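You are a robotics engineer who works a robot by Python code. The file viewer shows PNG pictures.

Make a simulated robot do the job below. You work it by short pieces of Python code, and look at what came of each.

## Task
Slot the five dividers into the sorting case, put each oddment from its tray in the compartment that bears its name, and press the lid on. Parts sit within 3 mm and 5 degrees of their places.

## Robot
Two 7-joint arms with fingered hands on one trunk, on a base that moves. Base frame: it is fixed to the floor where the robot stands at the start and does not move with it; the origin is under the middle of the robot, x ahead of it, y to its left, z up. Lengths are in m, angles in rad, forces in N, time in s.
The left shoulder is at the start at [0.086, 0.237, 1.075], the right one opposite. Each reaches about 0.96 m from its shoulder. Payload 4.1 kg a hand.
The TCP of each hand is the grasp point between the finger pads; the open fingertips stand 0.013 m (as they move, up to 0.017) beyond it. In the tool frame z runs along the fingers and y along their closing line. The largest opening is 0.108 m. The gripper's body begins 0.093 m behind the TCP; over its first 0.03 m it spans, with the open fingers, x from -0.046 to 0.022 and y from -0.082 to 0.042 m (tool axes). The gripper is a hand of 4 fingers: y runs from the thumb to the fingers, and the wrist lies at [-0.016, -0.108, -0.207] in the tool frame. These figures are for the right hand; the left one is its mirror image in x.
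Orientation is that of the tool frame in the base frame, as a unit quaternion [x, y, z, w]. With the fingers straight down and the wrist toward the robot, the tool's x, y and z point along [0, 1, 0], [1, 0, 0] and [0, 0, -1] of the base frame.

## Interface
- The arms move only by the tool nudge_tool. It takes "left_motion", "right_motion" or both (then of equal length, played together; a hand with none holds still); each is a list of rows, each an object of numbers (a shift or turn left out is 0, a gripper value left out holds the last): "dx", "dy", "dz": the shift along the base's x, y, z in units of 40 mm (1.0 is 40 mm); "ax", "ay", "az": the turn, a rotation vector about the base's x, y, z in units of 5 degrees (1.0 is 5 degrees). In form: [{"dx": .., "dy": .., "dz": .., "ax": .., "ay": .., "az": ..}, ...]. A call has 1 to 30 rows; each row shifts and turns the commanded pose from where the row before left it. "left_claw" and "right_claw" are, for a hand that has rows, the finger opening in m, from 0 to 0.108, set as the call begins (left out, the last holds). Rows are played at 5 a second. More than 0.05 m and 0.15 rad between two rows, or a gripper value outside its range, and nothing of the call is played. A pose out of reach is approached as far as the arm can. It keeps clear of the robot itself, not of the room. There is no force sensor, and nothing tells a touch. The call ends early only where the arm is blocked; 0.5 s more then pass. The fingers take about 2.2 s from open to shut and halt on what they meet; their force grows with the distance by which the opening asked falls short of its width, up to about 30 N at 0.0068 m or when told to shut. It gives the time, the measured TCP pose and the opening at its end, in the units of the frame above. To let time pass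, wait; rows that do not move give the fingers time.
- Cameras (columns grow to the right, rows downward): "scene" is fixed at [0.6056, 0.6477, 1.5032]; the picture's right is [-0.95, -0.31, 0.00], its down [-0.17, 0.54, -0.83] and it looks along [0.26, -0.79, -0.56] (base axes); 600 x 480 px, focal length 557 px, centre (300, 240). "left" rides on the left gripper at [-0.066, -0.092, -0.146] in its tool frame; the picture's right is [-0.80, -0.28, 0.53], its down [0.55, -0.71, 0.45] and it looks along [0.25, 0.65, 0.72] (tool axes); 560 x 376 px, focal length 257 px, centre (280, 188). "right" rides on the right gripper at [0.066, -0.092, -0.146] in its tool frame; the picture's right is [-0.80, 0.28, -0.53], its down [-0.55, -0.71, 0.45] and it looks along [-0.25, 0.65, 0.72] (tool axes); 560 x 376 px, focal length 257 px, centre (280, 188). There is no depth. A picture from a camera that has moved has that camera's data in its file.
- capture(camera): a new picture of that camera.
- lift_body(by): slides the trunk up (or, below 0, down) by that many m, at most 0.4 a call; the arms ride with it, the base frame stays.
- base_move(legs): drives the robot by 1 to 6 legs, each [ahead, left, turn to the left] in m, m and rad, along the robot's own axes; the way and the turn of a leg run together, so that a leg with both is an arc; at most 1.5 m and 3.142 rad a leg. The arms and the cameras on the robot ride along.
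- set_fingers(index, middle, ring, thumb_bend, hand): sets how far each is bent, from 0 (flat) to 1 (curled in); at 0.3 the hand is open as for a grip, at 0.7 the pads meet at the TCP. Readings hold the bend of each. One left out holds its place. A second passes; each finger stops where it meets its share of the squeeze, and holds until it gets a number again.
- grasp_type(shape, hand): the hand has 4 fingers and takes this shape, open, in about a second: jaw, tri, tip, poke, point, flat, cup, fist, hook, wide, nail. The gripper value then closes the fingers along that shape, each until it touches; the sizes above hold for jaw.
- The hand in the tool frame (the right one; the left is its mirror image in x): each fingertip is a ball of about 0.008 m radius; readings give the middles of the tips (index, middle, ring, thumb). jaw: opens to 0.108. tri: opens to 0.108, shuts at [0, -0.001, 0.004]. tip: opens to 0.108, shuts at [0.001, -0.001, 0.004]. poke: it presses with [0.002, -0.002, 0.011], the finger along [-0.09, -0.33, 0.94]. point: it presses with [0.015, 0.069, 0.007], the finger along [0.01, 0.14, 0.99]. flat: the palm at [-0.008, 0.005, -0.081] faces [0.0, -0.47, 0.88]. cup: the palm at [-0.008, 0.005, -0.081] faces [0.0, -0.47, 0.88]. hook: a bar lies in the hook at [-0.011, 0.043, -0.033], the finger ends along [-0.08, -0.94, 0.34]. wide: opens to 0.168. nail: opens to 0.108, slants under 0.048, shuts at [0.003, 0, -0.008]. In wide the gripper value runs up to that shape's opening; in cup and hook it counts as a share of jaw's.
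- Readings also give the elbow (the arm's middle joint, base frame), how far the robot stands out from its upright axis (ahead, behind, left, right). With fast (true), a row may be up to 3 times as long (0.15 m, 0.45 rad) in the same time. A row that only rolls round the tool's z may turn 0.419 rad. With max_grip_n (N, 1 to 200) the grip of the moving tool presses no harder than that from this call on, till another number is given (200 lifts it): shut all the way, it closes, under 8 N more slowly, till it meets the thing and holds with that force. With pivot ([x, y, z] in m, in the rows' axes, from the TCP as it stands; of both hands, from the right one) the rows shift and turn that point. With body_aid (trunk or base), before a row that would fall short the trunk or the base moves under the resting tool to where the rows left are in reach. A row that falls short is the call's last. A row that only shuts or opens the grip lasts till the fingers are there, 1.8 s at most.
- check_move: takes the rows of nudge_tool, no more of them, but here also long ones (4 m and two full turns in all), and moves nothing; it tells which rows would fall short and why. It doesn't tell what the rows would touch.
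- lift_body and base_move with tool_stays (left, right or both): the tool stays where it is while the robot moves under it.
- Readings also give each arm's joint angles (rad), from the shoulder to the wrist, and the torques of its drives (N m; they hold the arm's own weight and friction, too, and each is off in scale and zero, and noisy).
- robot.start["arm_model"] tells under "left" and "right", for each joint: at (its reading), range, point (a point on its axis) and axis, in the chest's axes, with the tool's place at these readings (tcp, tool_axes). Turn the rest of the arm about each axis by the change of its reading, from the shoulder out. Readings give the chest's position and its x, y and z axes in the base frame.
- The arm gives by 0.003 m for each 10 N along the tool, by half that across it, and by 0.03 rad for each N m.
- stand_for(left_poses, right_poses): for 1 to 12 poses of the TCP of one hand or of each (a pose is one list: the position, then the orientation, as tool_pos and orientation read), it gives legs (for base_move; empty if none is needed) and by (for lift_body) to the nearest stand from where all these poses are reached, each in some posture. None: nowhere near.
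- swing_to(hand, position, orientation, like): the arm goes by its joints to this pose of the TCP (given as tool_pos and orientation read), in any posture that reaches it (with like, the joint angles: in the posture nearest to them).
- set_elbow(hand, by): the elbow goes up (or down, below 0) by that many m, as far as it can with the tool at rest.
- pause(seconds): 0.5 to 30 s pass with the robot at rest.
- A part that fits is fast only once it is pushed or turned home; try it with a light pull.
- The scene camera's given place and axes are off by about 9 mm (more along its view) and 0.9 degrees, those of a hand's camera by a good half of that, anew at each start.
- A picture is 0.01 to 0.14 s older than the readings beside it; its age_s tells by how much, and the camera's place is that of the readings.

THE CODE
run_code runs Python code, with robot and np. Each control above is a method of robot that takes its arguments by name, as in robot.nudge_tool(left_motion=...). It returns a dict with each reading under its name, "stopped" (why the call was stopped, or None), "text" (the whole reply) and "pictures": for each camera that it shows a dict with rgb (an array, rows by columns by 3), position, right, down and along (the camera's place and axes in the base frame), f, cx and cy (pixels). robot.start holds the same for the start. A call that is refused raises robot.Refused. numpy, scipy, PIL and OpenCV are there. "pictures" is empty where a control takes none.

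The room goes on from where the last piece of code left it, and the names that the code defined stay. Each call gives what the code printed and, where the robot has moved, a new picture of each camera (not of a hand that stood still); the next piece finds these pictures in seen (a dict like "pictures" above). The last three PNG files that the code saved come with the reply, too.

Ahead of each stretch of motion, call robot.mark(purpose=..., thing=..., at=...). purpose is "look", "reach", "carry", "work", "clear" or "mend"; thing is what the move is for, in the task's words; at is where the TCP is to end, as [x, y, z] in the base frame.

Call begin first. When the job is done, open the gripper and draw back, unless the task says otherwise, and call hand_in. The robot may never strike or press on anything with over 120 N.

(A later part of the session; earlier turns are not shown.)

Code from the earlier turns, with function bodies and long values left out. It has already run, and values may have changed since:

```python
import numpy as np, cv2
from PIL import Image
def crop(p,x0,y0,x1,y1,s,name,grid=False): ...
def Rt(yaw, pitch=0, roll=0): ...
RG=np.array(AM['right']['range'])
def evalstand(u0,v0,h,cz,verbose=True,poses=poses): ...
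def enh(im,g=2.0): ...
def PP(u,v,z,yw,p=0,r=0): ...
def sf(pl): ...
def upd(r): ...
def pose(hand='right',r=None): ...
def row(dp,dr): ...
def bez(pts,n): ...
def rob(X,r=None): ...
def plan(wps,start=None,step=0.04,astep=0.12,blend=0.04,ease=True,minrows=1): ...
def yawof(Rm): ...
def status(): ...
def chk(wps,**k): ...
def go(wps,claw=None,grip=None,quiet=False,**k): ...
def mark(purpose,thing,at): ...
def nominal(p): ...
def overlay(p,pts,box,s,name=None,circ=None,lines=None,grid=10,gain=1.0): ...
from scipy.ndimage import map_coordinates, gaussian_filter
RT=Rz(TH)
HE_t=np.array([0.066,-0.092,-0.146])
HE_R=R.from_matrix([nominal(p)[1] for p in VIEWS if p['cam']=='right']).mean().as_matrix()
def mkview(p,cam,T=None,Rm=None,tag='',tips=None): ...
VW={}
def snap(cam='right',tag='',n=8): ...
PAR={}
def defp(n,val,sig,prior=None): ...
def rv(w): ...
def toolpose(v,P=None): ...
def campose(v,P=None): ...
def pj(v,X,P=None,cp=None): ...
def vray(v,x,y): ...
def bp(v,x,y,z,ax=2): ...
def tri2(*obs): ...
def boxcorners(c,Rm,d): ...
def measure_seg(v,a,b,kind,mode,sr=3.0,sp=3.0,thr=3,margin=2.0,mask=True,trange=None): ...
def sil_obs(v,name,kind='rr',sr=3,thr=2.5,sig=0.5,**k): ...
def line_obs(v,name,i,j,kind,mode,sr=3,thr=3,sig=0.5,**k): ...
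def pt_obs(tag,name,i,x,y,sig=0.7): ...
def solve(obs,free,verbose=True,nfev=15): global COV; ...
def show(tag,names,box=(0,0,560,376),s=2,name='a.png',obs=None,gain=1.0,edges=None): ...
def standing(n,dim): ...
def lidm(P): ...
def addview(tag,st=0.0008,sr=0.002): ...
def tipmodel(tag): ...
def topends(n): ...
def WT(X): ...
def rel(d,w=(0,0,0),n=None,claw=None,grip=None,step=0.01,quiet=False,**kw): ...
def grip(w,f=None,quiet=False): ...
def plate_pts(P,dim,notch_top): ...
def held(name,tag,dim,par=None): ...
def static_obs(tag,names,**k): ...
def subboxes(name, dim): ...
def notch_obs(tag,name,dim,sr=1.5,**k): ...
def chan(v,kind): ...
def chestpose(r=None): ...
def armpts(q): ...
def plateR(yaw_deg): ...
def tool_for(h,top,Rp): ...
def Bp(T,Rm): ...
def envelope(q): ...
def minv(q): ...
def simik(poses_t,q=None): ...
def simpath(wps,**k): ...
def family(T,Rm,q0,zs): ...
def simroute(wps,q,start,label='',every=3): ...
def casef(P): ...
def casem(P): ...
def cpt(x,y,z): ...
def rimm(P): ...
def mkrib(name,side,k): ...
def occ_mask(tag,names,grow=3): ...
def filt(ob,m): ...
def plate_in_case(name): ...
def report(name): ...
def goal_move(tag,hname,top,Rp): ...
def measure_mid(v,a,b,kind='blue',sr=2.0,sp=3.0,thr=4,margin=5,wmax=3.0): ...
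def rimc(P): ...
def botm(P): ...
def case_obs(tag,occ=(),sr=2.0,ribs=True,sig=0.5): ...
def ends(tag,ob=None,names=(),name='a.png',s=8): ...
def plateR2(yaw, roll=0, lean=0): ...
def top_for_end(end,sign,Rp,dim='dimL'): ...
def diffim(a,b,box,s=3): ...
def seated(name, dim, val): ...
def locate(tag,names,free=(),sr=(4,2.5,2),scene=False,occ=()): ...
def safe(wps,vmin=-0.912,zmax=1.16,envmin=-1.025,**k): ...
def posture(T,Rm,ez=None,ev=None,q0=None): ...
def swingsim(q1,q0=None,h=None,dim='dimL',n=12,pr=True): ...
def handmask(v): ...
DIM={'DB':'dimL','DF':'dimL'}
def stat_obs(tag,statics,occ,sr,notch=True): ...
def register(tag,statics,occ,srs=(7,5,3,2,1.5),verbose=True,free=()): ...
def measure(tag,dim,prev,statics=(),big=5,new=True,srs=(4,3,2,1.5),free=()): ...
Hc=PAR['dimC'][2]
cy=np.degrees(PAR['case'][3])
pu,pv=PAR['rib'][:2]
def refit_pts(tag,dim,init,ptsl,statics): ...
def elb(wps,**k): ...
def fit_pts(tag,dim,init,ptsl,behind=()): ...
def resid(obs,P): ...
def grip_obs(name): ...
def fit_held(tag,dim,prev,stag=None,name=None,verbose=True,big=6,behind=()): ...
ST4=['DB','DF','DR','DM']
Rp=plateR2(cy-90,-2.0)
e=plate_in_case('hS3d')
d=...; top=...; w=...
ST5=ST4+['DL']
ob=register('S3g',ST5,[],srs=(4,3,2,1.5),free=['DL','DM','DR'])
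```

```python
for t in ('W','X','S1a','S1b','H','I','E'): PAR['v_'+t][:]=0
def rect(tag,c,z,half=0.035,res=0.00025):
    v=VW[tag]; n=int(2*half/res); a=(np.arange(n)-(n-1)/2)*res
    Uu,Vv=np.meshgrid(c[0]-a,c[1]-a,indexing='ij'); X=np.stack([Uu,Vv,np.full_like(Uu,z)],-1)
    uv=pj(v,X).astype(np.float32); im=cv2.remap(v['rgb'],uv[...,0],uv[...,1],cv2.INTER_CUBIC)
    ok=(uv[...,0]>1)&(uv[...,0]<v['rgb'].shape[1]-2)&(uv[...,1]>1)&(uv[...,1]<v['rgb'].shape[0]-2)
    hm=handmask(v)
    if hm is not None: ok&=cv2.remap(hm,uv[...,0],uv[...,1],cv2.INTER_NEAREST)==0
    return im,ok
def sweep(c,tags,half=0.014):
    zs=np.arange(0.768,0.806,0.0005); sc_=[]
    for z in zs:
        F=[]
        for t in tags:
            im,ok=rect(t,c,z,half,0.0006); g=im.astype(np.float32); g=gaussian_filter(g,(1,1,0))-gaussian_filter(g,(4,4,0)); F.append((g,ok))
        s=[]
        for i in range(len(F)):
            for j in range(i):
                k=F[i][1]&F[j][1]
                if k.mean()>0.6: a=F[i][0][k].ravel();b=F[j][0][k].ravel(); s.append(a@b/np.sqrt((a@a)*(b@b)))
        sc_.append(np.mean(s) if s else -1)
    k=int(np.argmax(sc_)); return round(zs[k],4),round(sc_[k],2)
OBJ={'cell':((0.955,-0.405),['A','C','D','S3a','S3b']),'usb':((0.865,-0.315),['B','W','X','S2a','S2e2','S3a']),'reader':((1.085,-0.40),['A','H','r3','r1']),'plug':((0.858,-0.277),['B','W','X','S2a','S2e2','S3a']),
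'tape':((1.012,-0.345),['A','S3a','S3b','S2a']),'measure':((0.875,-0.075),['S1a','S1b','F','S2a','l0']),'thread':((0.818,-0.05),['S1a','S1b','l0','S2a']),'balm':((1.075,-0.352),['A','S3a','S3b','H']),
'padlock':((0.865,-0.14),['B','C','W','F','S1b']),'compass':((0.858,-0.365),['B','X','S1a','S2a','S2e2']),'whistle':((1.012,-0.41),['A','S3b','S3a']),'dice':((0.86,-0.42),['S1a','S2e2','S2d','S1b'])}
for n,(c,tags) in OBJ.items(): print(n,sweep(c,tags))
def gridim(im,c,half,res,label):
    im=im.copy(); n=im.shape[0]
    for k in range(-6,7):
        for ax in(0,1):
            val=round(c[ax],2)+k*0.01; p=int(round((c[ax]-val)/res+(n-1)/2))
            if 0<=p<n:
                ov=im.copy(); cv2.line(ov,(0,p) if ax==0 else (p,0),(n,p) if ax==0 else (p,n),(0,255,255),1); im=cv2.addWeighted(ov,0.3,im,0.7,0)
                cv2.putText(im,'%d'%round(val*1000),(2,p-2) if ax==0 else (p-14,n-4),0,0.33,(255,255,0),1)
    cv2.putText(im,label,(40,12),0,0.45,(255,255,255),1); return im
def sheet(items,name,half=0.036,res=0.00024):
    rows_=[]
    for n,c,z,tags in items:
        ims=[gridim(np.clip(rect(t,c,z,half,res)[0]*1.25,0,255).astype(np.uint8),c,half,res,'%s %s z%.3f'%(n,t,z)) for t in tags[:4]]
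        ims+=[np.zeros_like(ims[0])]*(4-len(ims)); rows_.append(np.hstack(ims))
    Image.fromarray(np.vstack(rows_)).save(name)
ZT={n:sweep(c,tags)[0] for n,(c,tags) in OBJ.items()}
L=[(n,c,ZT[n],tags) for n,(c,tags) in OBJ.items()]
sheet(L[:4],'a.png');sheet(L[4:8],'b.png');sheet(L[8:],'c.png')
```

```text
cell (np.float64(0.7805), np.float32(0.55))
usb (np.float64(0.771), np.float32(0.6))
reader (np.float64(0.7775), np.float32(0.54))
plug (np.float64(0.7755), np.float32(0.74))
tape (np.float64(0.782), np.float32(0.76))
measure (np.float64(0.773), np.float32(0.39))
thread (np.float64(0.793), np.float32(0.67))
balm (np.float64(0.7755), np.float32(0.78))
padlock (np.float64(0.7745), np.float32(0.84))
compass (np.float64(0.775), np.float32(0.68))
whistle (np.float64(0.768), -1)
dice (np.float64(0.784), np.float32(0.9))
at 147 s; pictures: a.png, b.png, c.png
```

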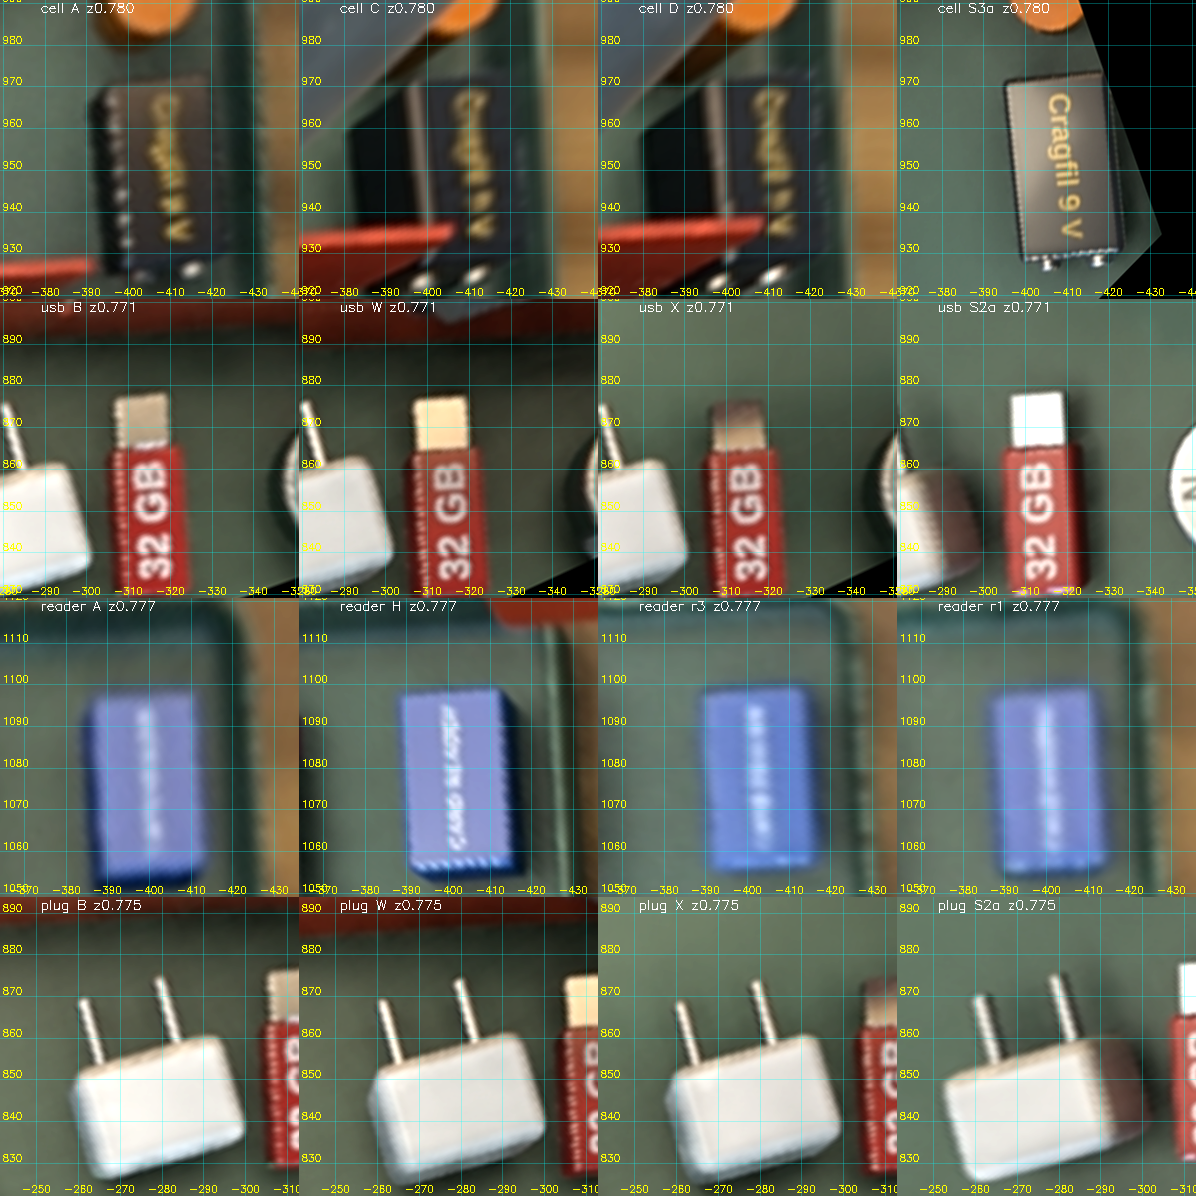

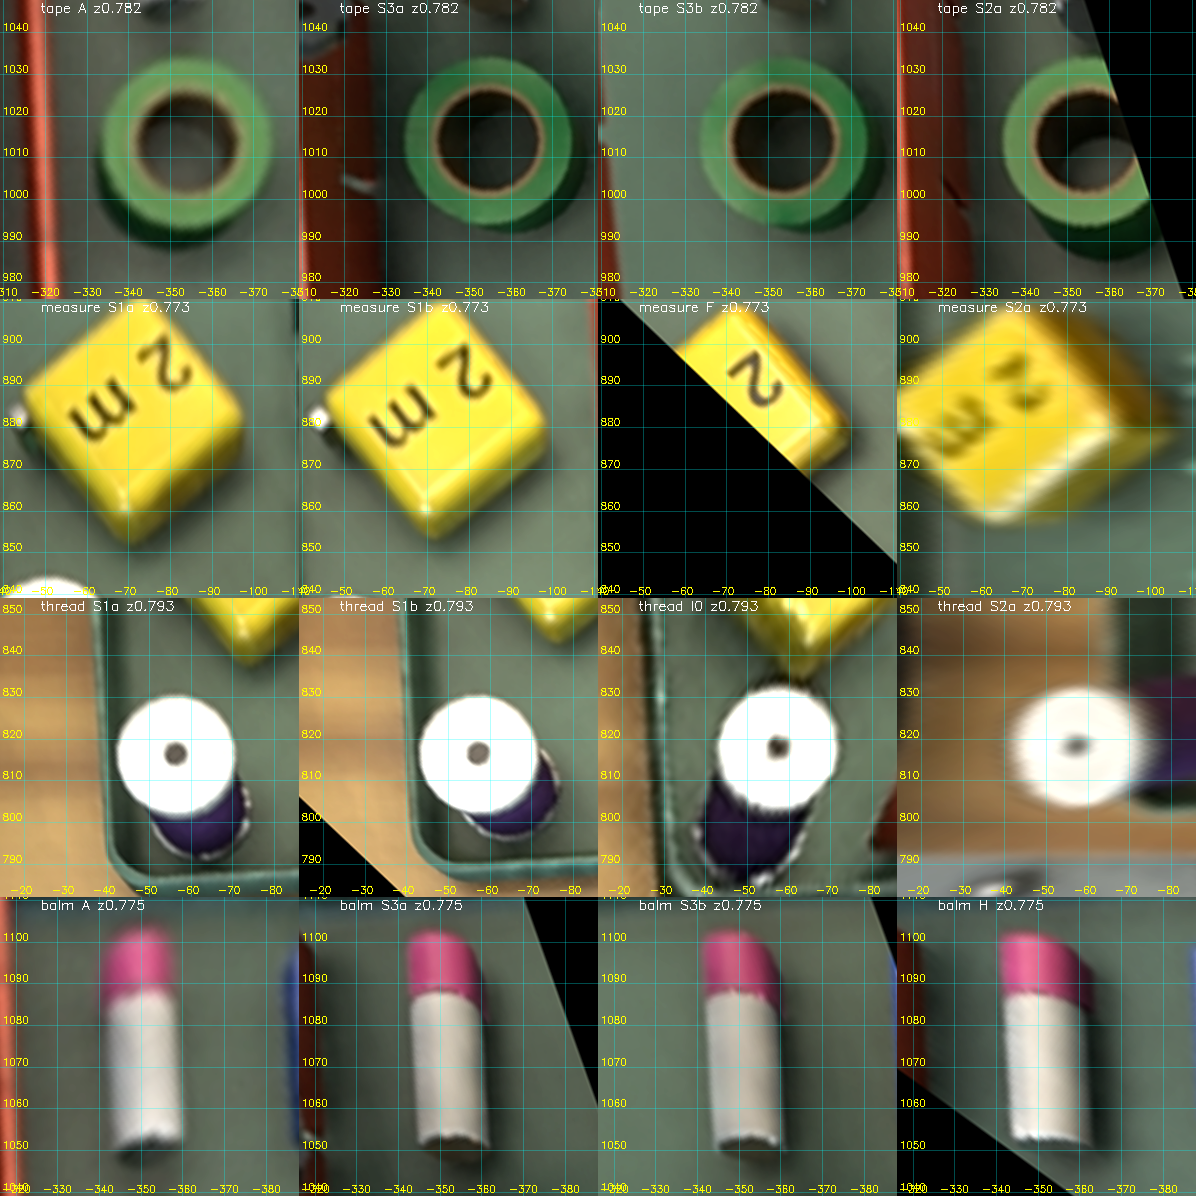

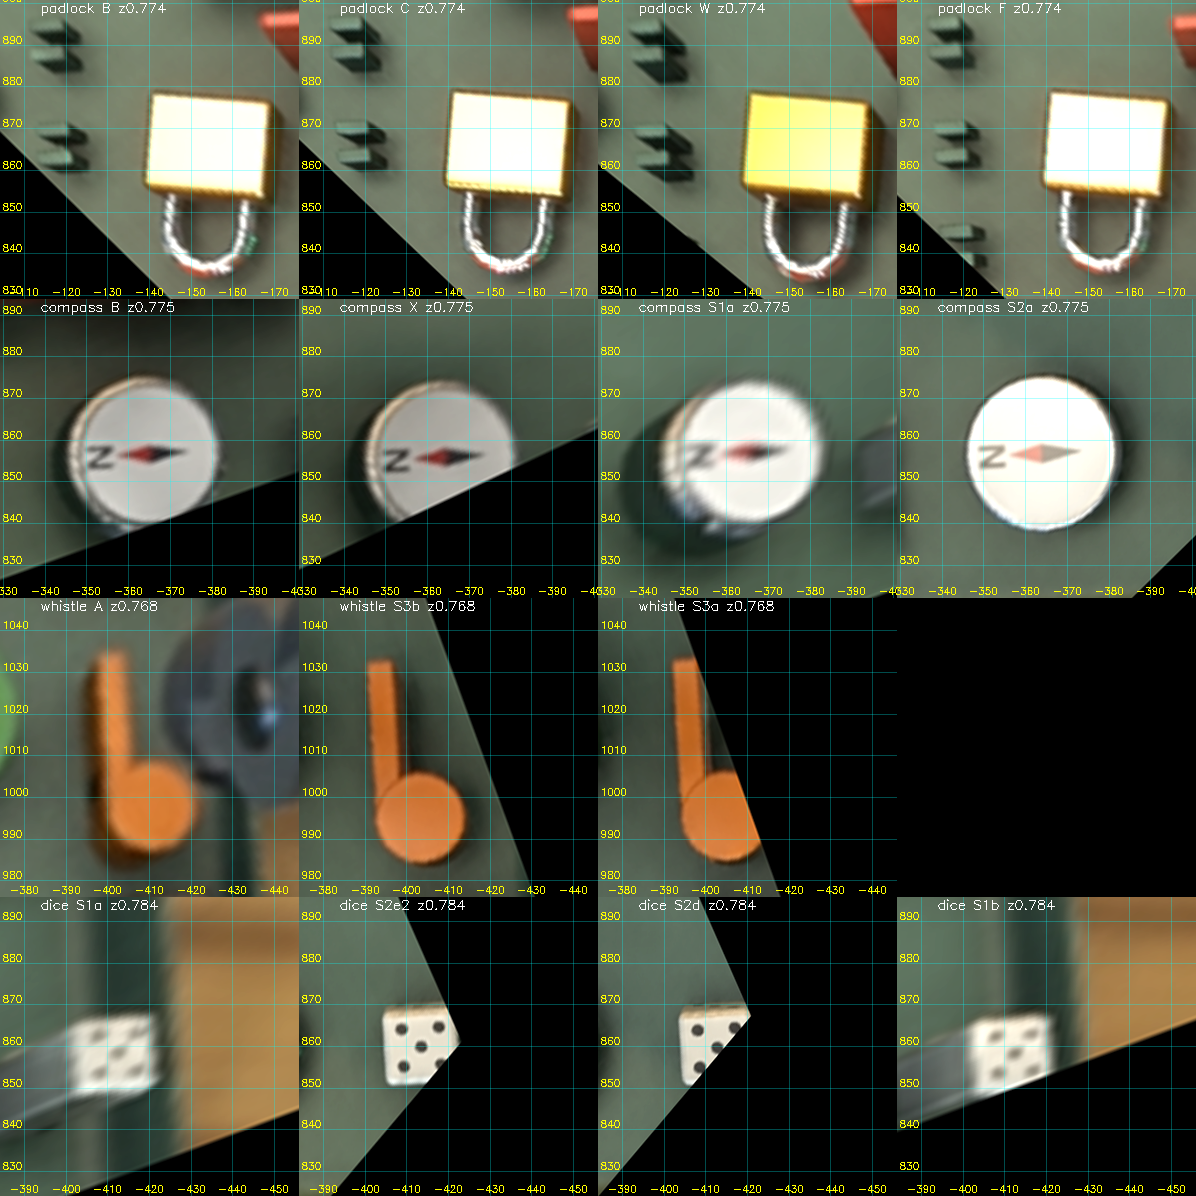

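```python
import inspect
print(status())
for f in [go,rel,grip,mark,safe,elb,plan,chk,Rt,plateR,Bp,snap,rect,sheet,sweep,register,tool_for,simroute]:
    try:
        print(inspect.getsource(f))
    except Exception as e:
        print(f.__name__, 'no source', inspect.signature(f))
print(OBJ)
```

```text
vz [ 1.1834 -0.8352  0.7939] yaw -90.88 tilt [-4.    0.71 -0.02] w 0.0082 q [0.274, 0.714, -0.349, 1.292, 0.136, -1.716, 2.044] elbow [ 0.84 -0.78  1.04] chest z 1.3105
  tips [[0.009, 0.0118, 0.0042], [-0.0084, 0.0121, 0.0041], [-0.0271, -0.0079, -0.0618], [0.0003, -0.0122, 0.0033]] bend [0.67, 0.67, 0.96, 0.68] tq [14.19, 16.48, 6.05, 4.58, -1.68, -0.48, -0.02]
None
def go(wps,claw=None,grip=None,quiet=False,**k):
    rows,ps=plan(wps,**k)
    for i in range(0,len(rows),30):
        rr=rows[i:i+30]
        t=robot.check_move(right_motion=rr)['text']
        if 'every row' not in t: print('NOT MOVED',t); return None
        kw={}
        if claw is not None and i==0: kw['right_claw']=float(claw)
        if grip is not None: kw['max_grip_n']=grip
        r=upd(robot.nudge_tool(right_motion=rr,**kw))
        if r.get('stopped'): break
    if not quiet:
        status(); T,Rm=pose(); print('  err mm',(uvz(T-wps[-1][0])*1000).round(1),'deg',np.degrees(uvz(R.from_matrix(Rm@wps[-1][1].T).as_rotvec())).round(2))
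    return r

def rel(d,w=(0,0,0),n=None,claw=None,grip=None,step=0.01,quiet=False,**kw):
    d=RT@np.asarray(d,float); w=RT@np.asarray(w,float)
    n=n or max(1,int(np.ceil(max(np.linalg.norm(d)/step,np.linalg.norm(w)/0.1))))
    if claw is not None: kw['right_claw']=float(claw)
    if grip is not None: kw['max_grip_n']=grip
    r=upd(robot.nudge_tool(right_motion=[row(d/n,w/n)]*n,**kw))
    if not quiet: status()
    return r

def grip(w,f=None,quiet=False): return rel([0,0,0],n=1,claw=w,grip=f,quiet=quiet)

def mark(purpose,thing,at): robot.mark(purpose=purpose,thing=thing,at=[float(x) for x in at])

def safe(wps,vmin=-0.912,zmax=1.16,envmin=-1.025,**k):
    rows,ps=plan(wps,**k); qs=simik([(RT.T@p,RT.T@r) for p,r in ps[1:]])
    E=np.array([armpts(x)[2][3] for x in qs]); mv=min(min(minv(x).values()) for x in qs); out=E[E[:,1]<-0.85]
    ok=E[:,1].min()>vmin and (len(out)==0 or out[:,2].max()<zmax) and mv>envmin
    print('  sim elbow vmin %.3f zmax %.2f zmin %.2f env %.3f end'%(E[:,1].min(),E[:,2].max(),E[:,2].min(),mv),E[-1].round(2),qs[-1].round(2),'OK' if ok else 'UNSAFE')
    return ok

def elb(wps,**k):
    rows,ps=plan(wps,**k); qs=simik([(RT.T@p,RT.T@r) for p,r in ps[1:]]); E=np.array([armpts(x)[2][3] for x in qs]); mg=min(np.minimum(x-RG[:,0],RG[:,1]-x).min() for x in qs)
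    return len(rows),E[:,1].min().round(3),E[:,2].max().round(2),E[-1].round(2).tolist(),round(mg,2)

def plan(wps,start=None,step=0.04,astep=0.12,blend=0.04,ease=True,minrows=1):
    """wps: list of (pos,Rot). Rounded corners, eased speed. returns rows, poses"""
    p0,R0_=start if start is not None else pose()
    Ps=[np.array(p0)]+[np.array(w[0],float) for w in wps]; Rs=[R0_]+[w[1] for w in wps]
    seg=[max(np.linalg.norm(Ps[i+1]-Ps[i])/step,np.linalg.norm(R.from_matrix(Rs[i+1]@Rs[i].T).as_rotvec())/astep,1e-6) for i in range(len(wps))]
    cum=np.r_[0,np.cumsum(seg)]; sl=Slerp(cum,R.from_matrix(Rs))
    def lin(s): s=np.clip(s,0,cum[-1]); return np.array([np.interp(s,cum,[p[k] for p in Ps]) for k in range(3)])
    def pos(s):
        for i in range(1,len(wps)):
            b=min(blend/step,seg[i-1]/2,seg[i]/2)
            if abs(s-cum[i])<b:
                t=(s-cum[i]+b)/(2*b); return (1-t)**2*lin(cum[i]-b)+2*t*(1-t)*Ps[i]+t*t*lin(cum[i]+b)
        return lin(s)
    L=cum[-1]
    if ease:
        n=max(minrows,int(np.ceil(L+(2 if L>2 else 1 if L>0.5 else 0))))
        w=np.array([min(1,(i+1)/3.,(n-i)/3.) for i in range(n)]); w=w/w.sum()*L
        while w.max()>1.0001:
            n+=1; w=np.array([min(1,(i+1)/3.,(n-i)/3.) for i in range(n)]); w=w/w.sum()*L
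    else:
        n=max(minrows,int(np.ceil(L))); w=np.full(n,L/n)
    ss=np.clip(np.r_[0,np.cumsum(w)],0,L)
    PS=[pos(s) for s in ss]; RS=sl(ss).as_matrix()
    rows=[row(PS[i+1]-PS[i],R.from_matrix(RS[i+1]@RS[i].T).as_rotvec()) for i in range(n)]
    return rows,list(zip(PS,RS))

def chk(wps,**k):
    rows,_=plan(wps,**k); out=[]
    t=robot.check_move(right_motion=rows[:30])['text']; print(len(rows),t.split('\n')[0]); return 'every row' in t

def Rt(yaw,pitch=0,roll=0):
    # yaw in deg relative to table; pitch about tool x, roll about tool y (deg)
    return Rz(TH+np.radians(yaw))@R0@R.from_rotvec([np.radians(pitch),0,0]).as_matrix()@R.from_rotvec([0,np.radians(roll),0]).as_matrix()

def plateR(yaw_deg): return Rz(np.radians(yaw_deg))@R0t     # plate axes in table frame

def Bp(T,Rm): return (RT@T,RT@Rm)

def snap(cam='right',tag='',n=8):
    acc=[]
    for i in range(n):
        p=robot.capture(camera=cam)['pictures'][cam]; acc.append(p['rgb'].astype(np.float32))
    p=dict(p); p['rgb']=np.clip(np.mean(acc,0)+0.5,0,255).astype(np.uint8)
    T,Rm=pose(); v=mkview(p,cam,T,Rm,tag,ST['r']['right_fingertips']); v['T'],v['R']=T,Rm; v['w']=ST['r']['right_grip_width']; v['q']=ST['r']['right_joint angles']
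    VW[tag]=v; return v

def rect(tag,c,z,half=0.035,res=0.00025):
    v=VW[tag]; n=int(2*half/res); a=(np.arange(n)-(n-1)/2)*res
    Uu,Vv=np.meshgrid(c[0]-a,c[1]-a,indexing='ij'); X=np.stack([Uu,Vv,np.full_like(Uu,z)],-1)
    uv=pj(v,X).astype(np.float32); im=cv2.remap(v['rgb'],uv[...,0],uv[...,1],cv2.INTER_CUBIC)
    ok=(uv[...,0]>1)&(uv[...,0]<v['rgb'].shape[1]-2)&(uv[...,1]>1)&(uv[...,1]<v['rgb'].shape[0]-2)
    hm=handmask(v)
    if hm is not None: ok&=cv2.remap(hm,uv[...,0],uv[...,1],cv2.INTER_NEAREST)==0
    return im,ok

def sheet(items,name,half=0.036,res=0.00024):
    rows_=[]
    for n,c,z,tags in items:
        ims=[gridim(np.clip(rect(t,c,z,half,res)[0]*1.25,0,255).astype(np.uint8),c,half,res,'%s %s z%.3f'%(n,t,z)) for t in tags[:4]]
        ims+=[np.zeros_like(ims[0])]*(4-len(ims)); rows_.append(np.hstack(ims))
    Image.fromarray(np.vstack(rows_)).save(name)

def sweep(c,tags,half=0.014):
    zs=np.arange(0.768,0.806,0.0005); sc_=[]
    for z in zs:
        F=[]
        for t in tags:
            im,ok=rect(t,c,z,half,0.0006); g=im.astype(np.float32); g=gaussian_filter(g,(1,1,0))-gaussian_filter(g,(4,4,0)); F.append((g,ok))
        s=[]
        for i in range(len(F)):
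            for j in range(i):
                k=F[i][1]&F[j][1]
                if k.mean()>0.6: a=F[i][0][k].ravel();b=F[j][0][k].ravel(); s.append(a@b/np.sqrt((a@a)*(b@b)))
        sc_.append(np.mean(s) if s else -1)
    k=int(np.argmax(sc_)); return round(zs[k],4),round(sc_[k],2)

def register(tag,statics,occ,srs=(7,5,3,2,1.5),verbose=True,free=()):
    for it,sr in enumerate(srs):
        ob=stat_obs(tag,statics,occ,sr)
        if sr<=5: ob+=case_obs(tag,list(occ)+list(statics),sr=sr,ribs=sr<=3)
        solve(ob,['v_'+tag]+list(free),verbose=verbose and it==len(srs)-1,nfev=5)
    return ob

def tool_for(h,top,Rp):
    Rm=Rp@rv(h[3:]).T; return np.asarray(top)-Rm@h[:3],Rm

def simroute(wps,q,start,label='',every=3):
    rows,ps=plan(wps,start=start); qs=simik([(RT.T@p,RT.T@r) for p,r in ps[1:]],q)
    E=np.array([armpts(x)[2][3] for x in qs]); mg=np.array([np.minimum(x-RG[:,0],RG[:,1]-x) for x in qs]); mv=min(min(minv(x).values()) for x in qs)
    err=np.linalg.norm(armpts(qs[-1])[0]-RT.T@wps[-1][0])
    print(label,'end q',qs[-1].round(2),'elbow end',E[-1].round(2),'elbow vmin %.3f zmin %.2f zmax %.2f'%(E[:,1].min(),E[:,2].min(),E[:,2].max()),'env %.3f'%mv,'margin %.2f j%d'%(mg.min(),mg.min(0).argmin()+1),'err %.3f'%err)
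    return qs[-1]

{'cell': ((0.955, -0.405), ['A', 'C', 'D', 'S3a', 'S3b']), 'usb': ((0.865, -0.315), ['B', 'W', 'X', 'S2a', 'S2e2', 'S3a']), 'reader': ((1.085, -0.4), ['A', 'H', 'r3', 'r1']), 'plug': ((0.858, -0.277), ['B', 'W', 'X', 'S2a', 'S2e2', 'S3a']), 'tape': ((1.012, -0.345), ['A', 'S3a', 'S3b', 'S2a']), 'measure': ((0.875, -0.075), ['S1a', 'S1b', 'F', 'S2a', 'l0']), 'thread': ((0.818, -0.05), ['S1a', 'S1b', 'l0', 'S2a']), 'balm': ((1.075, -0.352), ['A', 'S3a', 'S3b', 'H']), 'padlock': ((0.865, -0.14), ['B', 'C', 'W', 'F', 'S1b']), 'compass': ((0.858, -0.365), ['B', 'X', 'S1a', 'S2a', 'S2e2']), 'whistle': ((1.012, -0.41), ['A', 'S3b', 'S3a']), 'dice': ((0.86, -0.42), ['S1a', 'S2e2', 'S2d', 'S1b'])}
at 147 s; pictures: none, as the robot has not moved
```

```python
p=robot.capture(camera='scene')['pictures']['scene']
Image.fromarray(p['rgb']).resize((1200,960),Image.LANCZOS).save('a.png')
for t in VW:
    try:
        T,Rm=toolpose(VW[t]); print(t,np.round(T,3),end=' | ')
    except Exception as e: print(t,'-',end=' | ')
```

```text
r0 [ 0.522 -0.407  1.004] | r1 [ 1.04  -0.407  1.17 ] | r2 [ 1.161 -0.475  1.173] | r3 [ 1.163 -0.475  1.241] | A [ 0.96  -0.342  0.97 ] | B [ 0.903 -0.295  0.877] | sB [0.74  0.488 1.503] | s0 [0.74  0.488 1.503] | l0 [0.562 0.04  1.088] | C [ 0.918 -0.263  0.816] | sC [0.74  0.488 1.503] | D [ 0.918 -0.262  0.796] | E [ 0.918 -0.263  0.797] | sE [0.74  0.488 1.503] | F [ 0.918 -0.262  0.866] | sF [0.74  0.488 1.503] | G [ 1.144 -0.693  0.895] | sG [0.74  0.488 1.503] | H [ 1.081 -0.568  0.891] | I [ 1.08  -0.569  0.891] | sI [0.74  0.488 1.503] | J [ 1.182 -0.858  0.899] | sJ [0.74  0.488 1.503] | K [ 1.208 -0.89   0.842] | L [ 1.209 -0.889  0.835] | M [ 1.209 -0.89   0.831] | N [ 1.208 -0.889  0.834] | O [ 1.209 -0.888  0.835] |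 P [ 1.209 -0.888  0.835] | Q [ 1.209 -0.888  0.835] | R [ 1.209 -0.888  0.835] | S [ 1.209 -0.89   0.839] | T [ 1.21  -0.888  0.829] | U [ 1.207 -0.889  0.816] | V [ 1.209 -0.889  0.799] | W [ 0.896 -0.29   0.825] | X [ 0.896 -0.288  0.854] | Y [ 1.159 -0.891  0.844] | Z [ 1.158 -0.891  0.833] | Z2 [ 1.159 -0.891  0.827] | Z3 [ 1.157 -0.892  0.811] | Z4 [ 1.158 -0.892  0.796] | Z5 [ 1.157 -0.891  0.793] | S1a [ 0.819 -0.165  0.825] | S1b [ 0.846 -0.184  0.855] | S1c [ 1.192 -0.955  0.842] | S1d [ 1.186 -0.952  0.83 ] | S1e2 [ 1.189 -0.954  0.829] | S1f [ 1.189 -0.953  0.816] | S1g [ 1.19  -0.953  0.826] | S1h [ 1.188 -0.954  0.821] | S1i [ 1.188 -0.954  0.806] | S1j [ 1.187 -0.953  0.795] | S2a [ 0.948 -0.306  0.83 ] | sS2a [0.74  0.488 1.503] | S2b [ 0.945 -0.305  0.797] | sS2b [0.74  0.488 1.503] | S2c [ 0.946 -0.305  0.797] | S2d [ 0.945 -0.302  0.805] | sS2d [0.74  0.488 1.503] | S2e2 [ 0.946 -0.302  0.86 ] | S2f [ 1.243 -0.89   0.845] | S2g [ 1.241 -0.891  0.838] | S2h [ 1.242 -0.891  0.832] | S2i [ 1.242 -0.892  0.821] | S2j [ 1.241 -0.891  0.812] | S2k [ 1.241 -0.89   0.812] | sS2k [0.74  0.488 1.503] | S3a [ 1.025 -0.318  0.83 ] | S3b [ 1.025 -0.331  0.851] | S3c [ 1.184 -0.834  0.843] | S3d [ 1.184 -0.835  0.833] | S3e2 [ 1.184 -0.835  0.828] | S3f [ 1.184 -0.835  0.817] | S3g [ 1.184 -0.835  0.794] | sS3g [0.74  0.488 1.503] |
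at 147 s; pictures: a.png
```

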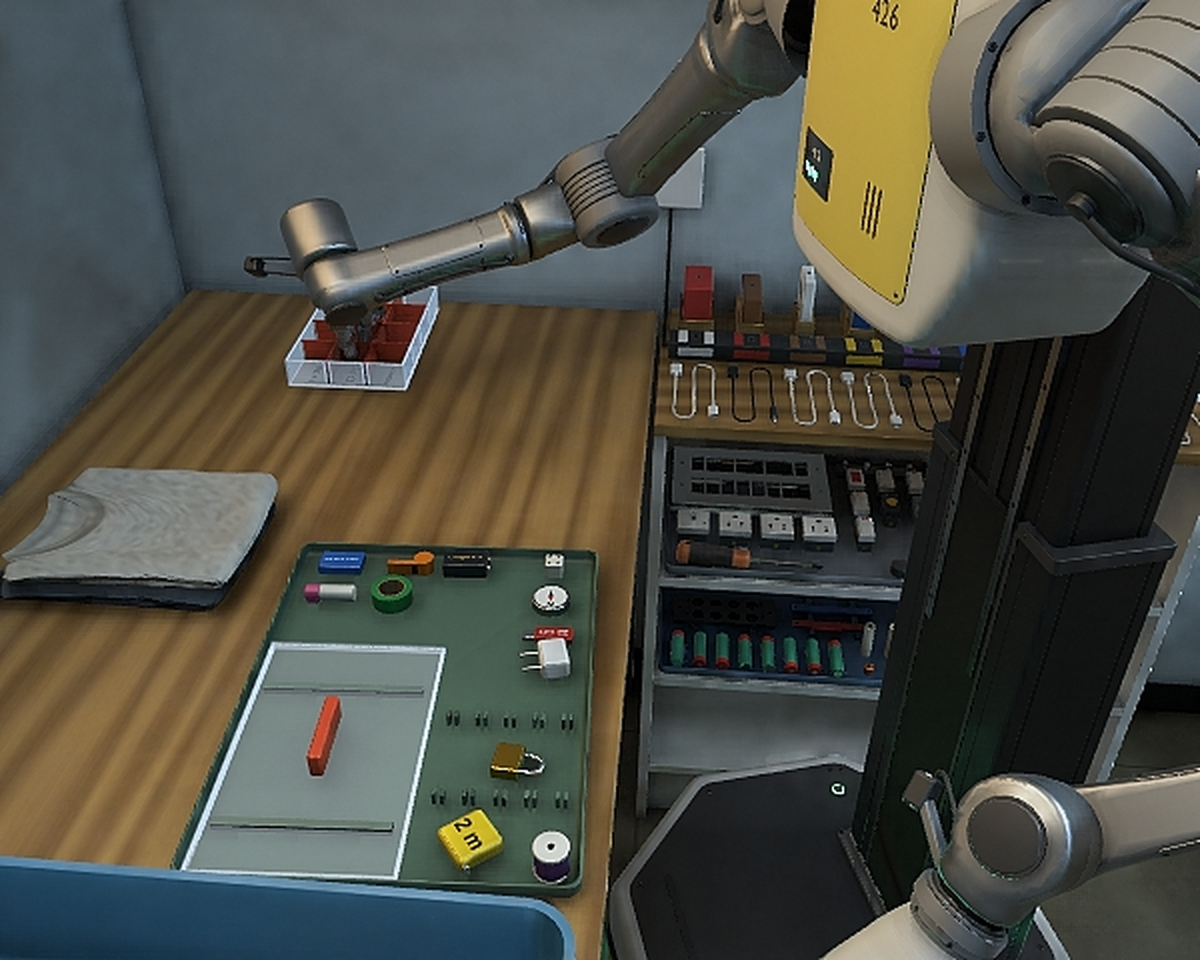

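```python
sheet([('cell',(0.950,-0.410),0.781,['A','C','S3a','S3b']),('whistle',(1.008,-0.405),0.780,['A','S3a','S3b','H']),('reader',(1.077,-0.401),0.777,['A','H','r1','S3b']),('balm',(1.076,-0.351),0.775,['A','S3a','S3b','H'])],'a.png')
for t,n in (('A','b.png'),('S3b','c.png')):
    crop(VW[t],0,0,560,376,2,n,grid=40)
print(RG)
```

```text
[[-1.1519  2.9671]
 [-0.4014  2.5656]
 [-2.5656  2.5656]
 [ 0.0349  2.5133]
 [-2.8623  2.8623]
 [-2.0071  2.0071]
 [-3.002   3.002 ]]
at 147 s; pictures: a.png, b.png, c.png
```

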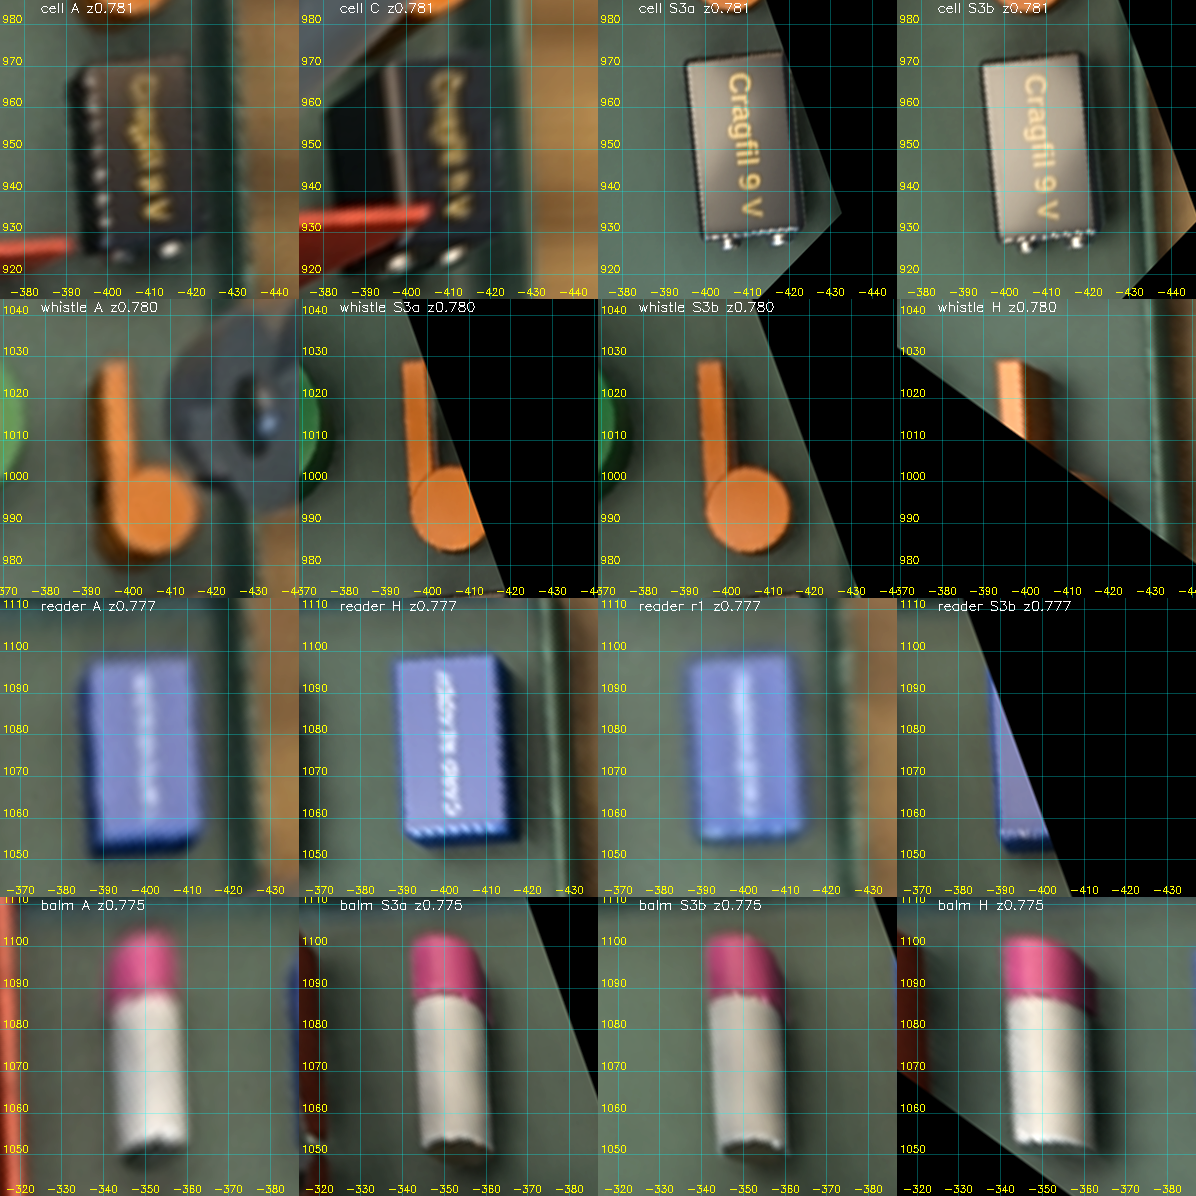

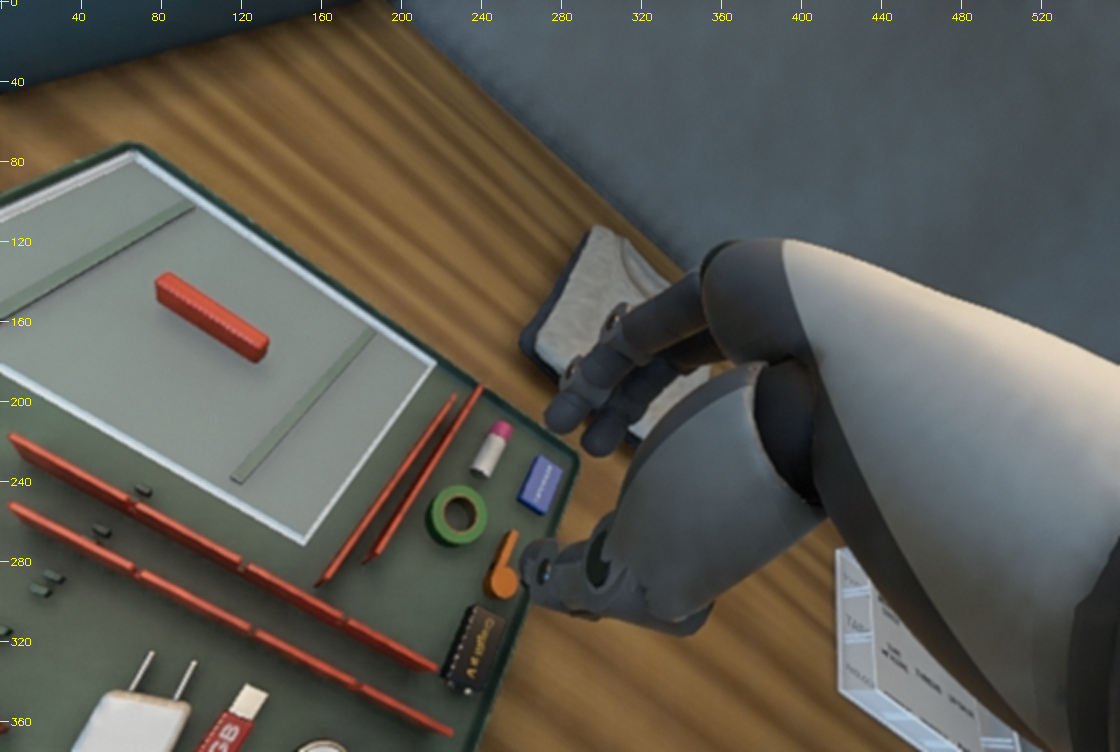

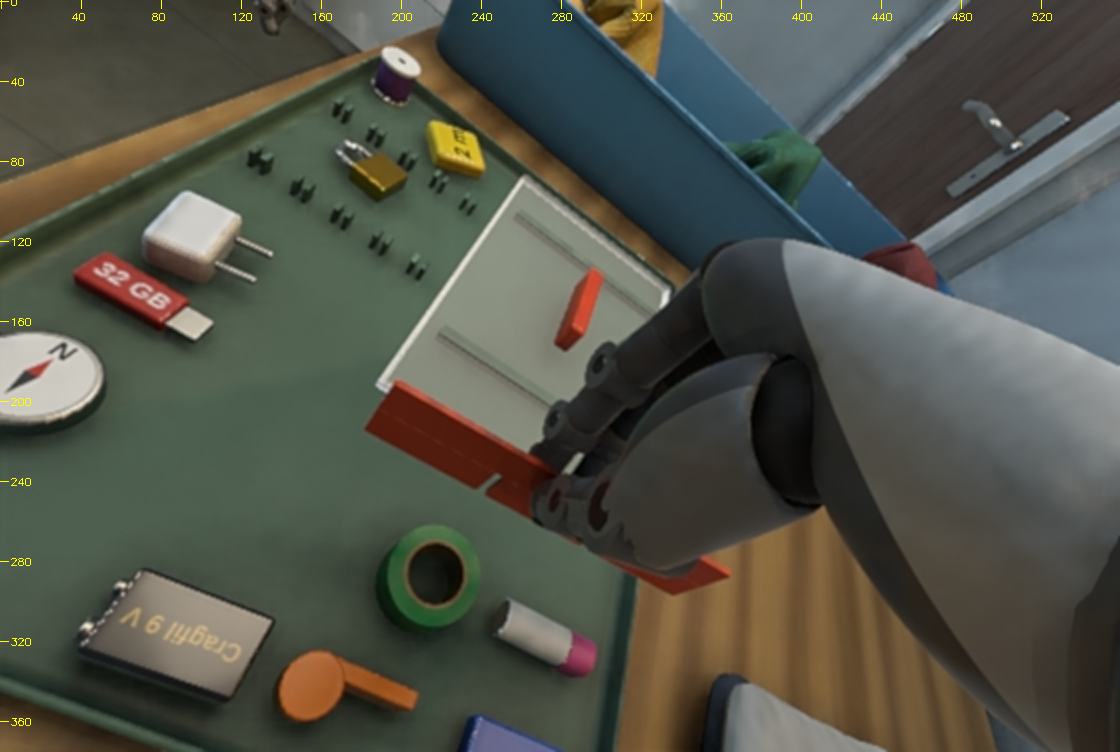

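```python
print({t:(VW[t].get('w')) for t in VW if VW[t]['cam']=='right'})
snap('right','N0')
ims=[]
for t in ['A','B','C','S3b','N0','S2a']:
    c=crop(VW[t],230,110,430,320,2,'t.png',grid=20); cv2.putText(c,'%s w=%s'%(t,VW[t].get('w')),(150,410),0,0.6,(255,255,0),2); ims.append(np.clip(c*1.5,0,255).astype(np.uint8))
Image.fromarray(np.vstack([np.hstack(ims[:3]),np.hstack(ims[3:])])).save('a.png')
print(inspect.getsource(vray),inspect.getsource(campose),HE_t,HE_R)
for yaw in (0,-20,-30,-45,-90):
  for x in (0.05,0,-0.05):
    P=cpt(x,-0.09,0.05)
    wps=[Bp(np.array([1.184,-0.835,0.87]),plateR(-90)),Bp(P+[0,0,0.05],plateR(yaw)),Bp(P,plateR(yaw))]
    rows,ps=plan(wps); qs=simik([(RT.T@p,RT.T@r) for p,r in ps[1:]]); print(yaw,x,minv(qs[-1]),qs[-1].round(2))
```

```text
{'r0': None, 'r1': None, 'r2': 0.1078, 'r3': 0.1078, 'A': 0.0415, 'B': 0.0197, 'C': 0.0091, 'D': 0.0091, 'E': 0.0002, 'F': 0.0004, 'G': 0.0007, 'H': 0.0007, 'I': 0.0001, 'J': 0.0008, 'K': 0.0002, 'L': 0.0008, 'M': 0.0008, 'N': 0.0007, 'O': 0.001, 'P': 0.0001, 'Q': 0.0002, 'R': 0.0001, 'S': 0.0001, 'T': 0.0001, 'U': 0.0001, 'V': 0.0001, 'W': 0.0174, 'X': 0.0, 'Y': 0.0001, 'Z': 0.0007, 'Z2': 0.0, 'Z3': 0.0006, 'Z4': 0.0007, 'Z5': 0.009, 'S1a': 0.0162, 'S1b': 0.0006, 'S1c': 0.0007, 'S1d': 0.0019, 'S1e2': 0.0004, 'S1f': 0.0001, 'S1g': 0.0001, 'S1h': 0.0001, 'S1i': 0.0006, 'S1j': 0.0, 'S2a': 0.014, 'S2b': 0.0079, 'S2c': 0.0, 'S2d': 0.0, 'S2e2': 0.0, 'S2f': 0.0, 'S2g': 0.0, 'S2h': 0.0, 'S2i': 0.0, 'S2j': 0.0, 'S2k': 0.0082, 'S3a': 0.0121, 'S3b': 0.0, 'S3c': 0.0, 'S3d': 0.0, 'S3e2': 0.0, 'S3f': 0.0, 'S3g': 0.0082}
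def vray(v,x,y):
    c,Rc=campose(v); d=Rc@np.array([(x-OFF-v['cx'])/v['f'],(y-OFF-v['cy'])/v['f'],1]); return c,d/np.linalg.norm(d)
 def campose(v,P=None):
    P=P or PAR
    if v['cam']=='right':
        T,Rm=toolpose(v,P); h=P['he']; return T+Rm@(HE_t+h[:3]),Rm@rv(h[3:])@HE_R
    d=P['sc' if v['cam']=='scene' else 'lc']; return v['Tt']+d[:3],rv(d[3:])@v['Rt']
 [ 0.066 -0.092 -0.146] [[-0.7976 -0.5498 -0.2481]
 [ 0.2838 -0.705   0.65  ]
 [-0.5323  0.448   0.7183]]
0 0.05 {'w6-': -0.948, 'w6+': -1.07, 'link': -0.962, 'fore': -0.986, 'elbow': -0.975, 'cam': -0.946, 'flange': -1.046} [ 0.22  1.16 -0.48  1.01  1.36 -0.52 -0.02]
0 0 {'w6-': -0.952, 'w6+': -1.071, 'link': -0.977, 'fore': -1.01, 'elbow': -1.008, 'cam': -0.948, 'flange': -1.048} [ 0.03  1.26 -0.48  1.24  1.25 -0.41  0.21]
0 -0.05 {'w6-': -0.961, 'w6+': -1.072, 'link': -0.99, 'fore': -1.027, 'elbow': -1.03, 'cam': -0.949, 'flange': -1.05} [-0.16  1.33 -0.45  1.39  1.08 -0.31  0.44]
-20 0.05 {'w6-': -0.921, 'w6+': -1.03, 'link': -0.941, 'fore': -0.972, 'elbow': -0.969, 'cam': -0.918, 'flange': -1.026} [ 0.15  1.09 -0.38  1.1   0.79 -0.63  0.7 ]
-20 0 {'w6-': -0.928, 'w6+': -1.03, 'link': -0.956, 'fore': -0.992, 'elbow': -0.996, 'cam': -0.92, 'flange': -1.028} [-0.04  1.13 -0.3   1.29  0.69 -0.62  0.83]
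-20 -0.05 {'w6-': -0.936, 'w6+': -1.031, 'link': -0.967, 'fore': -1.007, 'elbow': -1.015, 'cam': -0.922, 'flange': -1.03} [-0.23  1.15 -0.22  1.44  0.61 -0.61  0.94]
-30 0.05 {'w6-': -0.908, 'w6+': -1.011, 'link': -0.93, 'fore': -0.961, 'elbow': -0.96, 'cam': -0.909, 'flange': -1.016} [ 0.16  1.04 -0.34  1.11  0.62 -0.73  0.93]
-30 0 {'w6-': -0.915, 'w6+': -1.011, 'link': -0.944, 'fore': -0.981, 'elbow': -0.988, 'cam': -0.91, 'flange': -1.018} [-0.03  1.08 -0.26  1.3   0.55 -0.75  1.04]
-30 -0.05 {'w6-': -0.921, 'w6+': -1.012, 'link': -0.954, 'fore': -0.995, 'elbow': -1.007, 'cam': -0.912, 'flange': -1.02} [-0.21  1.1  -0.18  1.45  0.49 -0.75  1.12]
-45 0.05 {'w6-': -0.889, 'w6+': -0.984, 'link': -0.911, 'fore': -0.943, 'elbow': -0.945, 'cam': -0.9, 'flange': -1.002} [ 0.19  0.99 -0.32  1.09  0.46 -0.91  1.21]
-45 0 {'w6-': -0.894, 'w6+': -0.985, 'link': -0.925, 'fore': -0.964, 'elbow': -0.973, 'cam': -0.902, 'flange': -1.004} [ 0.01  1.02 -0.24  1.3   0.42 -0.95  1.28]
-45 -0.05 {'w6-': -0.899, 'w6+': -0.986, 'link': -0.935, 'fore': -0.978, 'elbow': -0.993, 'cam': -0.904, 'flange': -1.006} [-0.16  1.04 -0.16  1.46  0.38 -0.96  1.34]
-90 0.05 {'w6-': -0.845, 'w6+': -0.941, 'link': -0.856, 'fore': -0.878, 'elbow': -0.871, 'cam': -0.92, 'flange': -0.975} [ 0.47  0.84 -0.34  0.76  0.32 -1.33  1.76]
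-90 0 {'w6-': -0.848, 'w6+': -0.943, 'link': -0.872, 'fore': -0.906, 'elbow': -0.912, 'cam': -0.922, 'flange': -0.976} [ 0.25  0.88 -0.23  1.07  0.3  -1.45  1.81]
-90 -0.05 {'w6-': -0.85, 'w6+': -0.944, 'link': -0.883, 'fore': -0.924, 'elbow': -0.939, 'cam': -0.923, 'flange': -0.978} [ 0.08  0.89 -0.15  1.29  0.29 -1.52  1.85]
at 147 s; pictures: t.png, a.png
```

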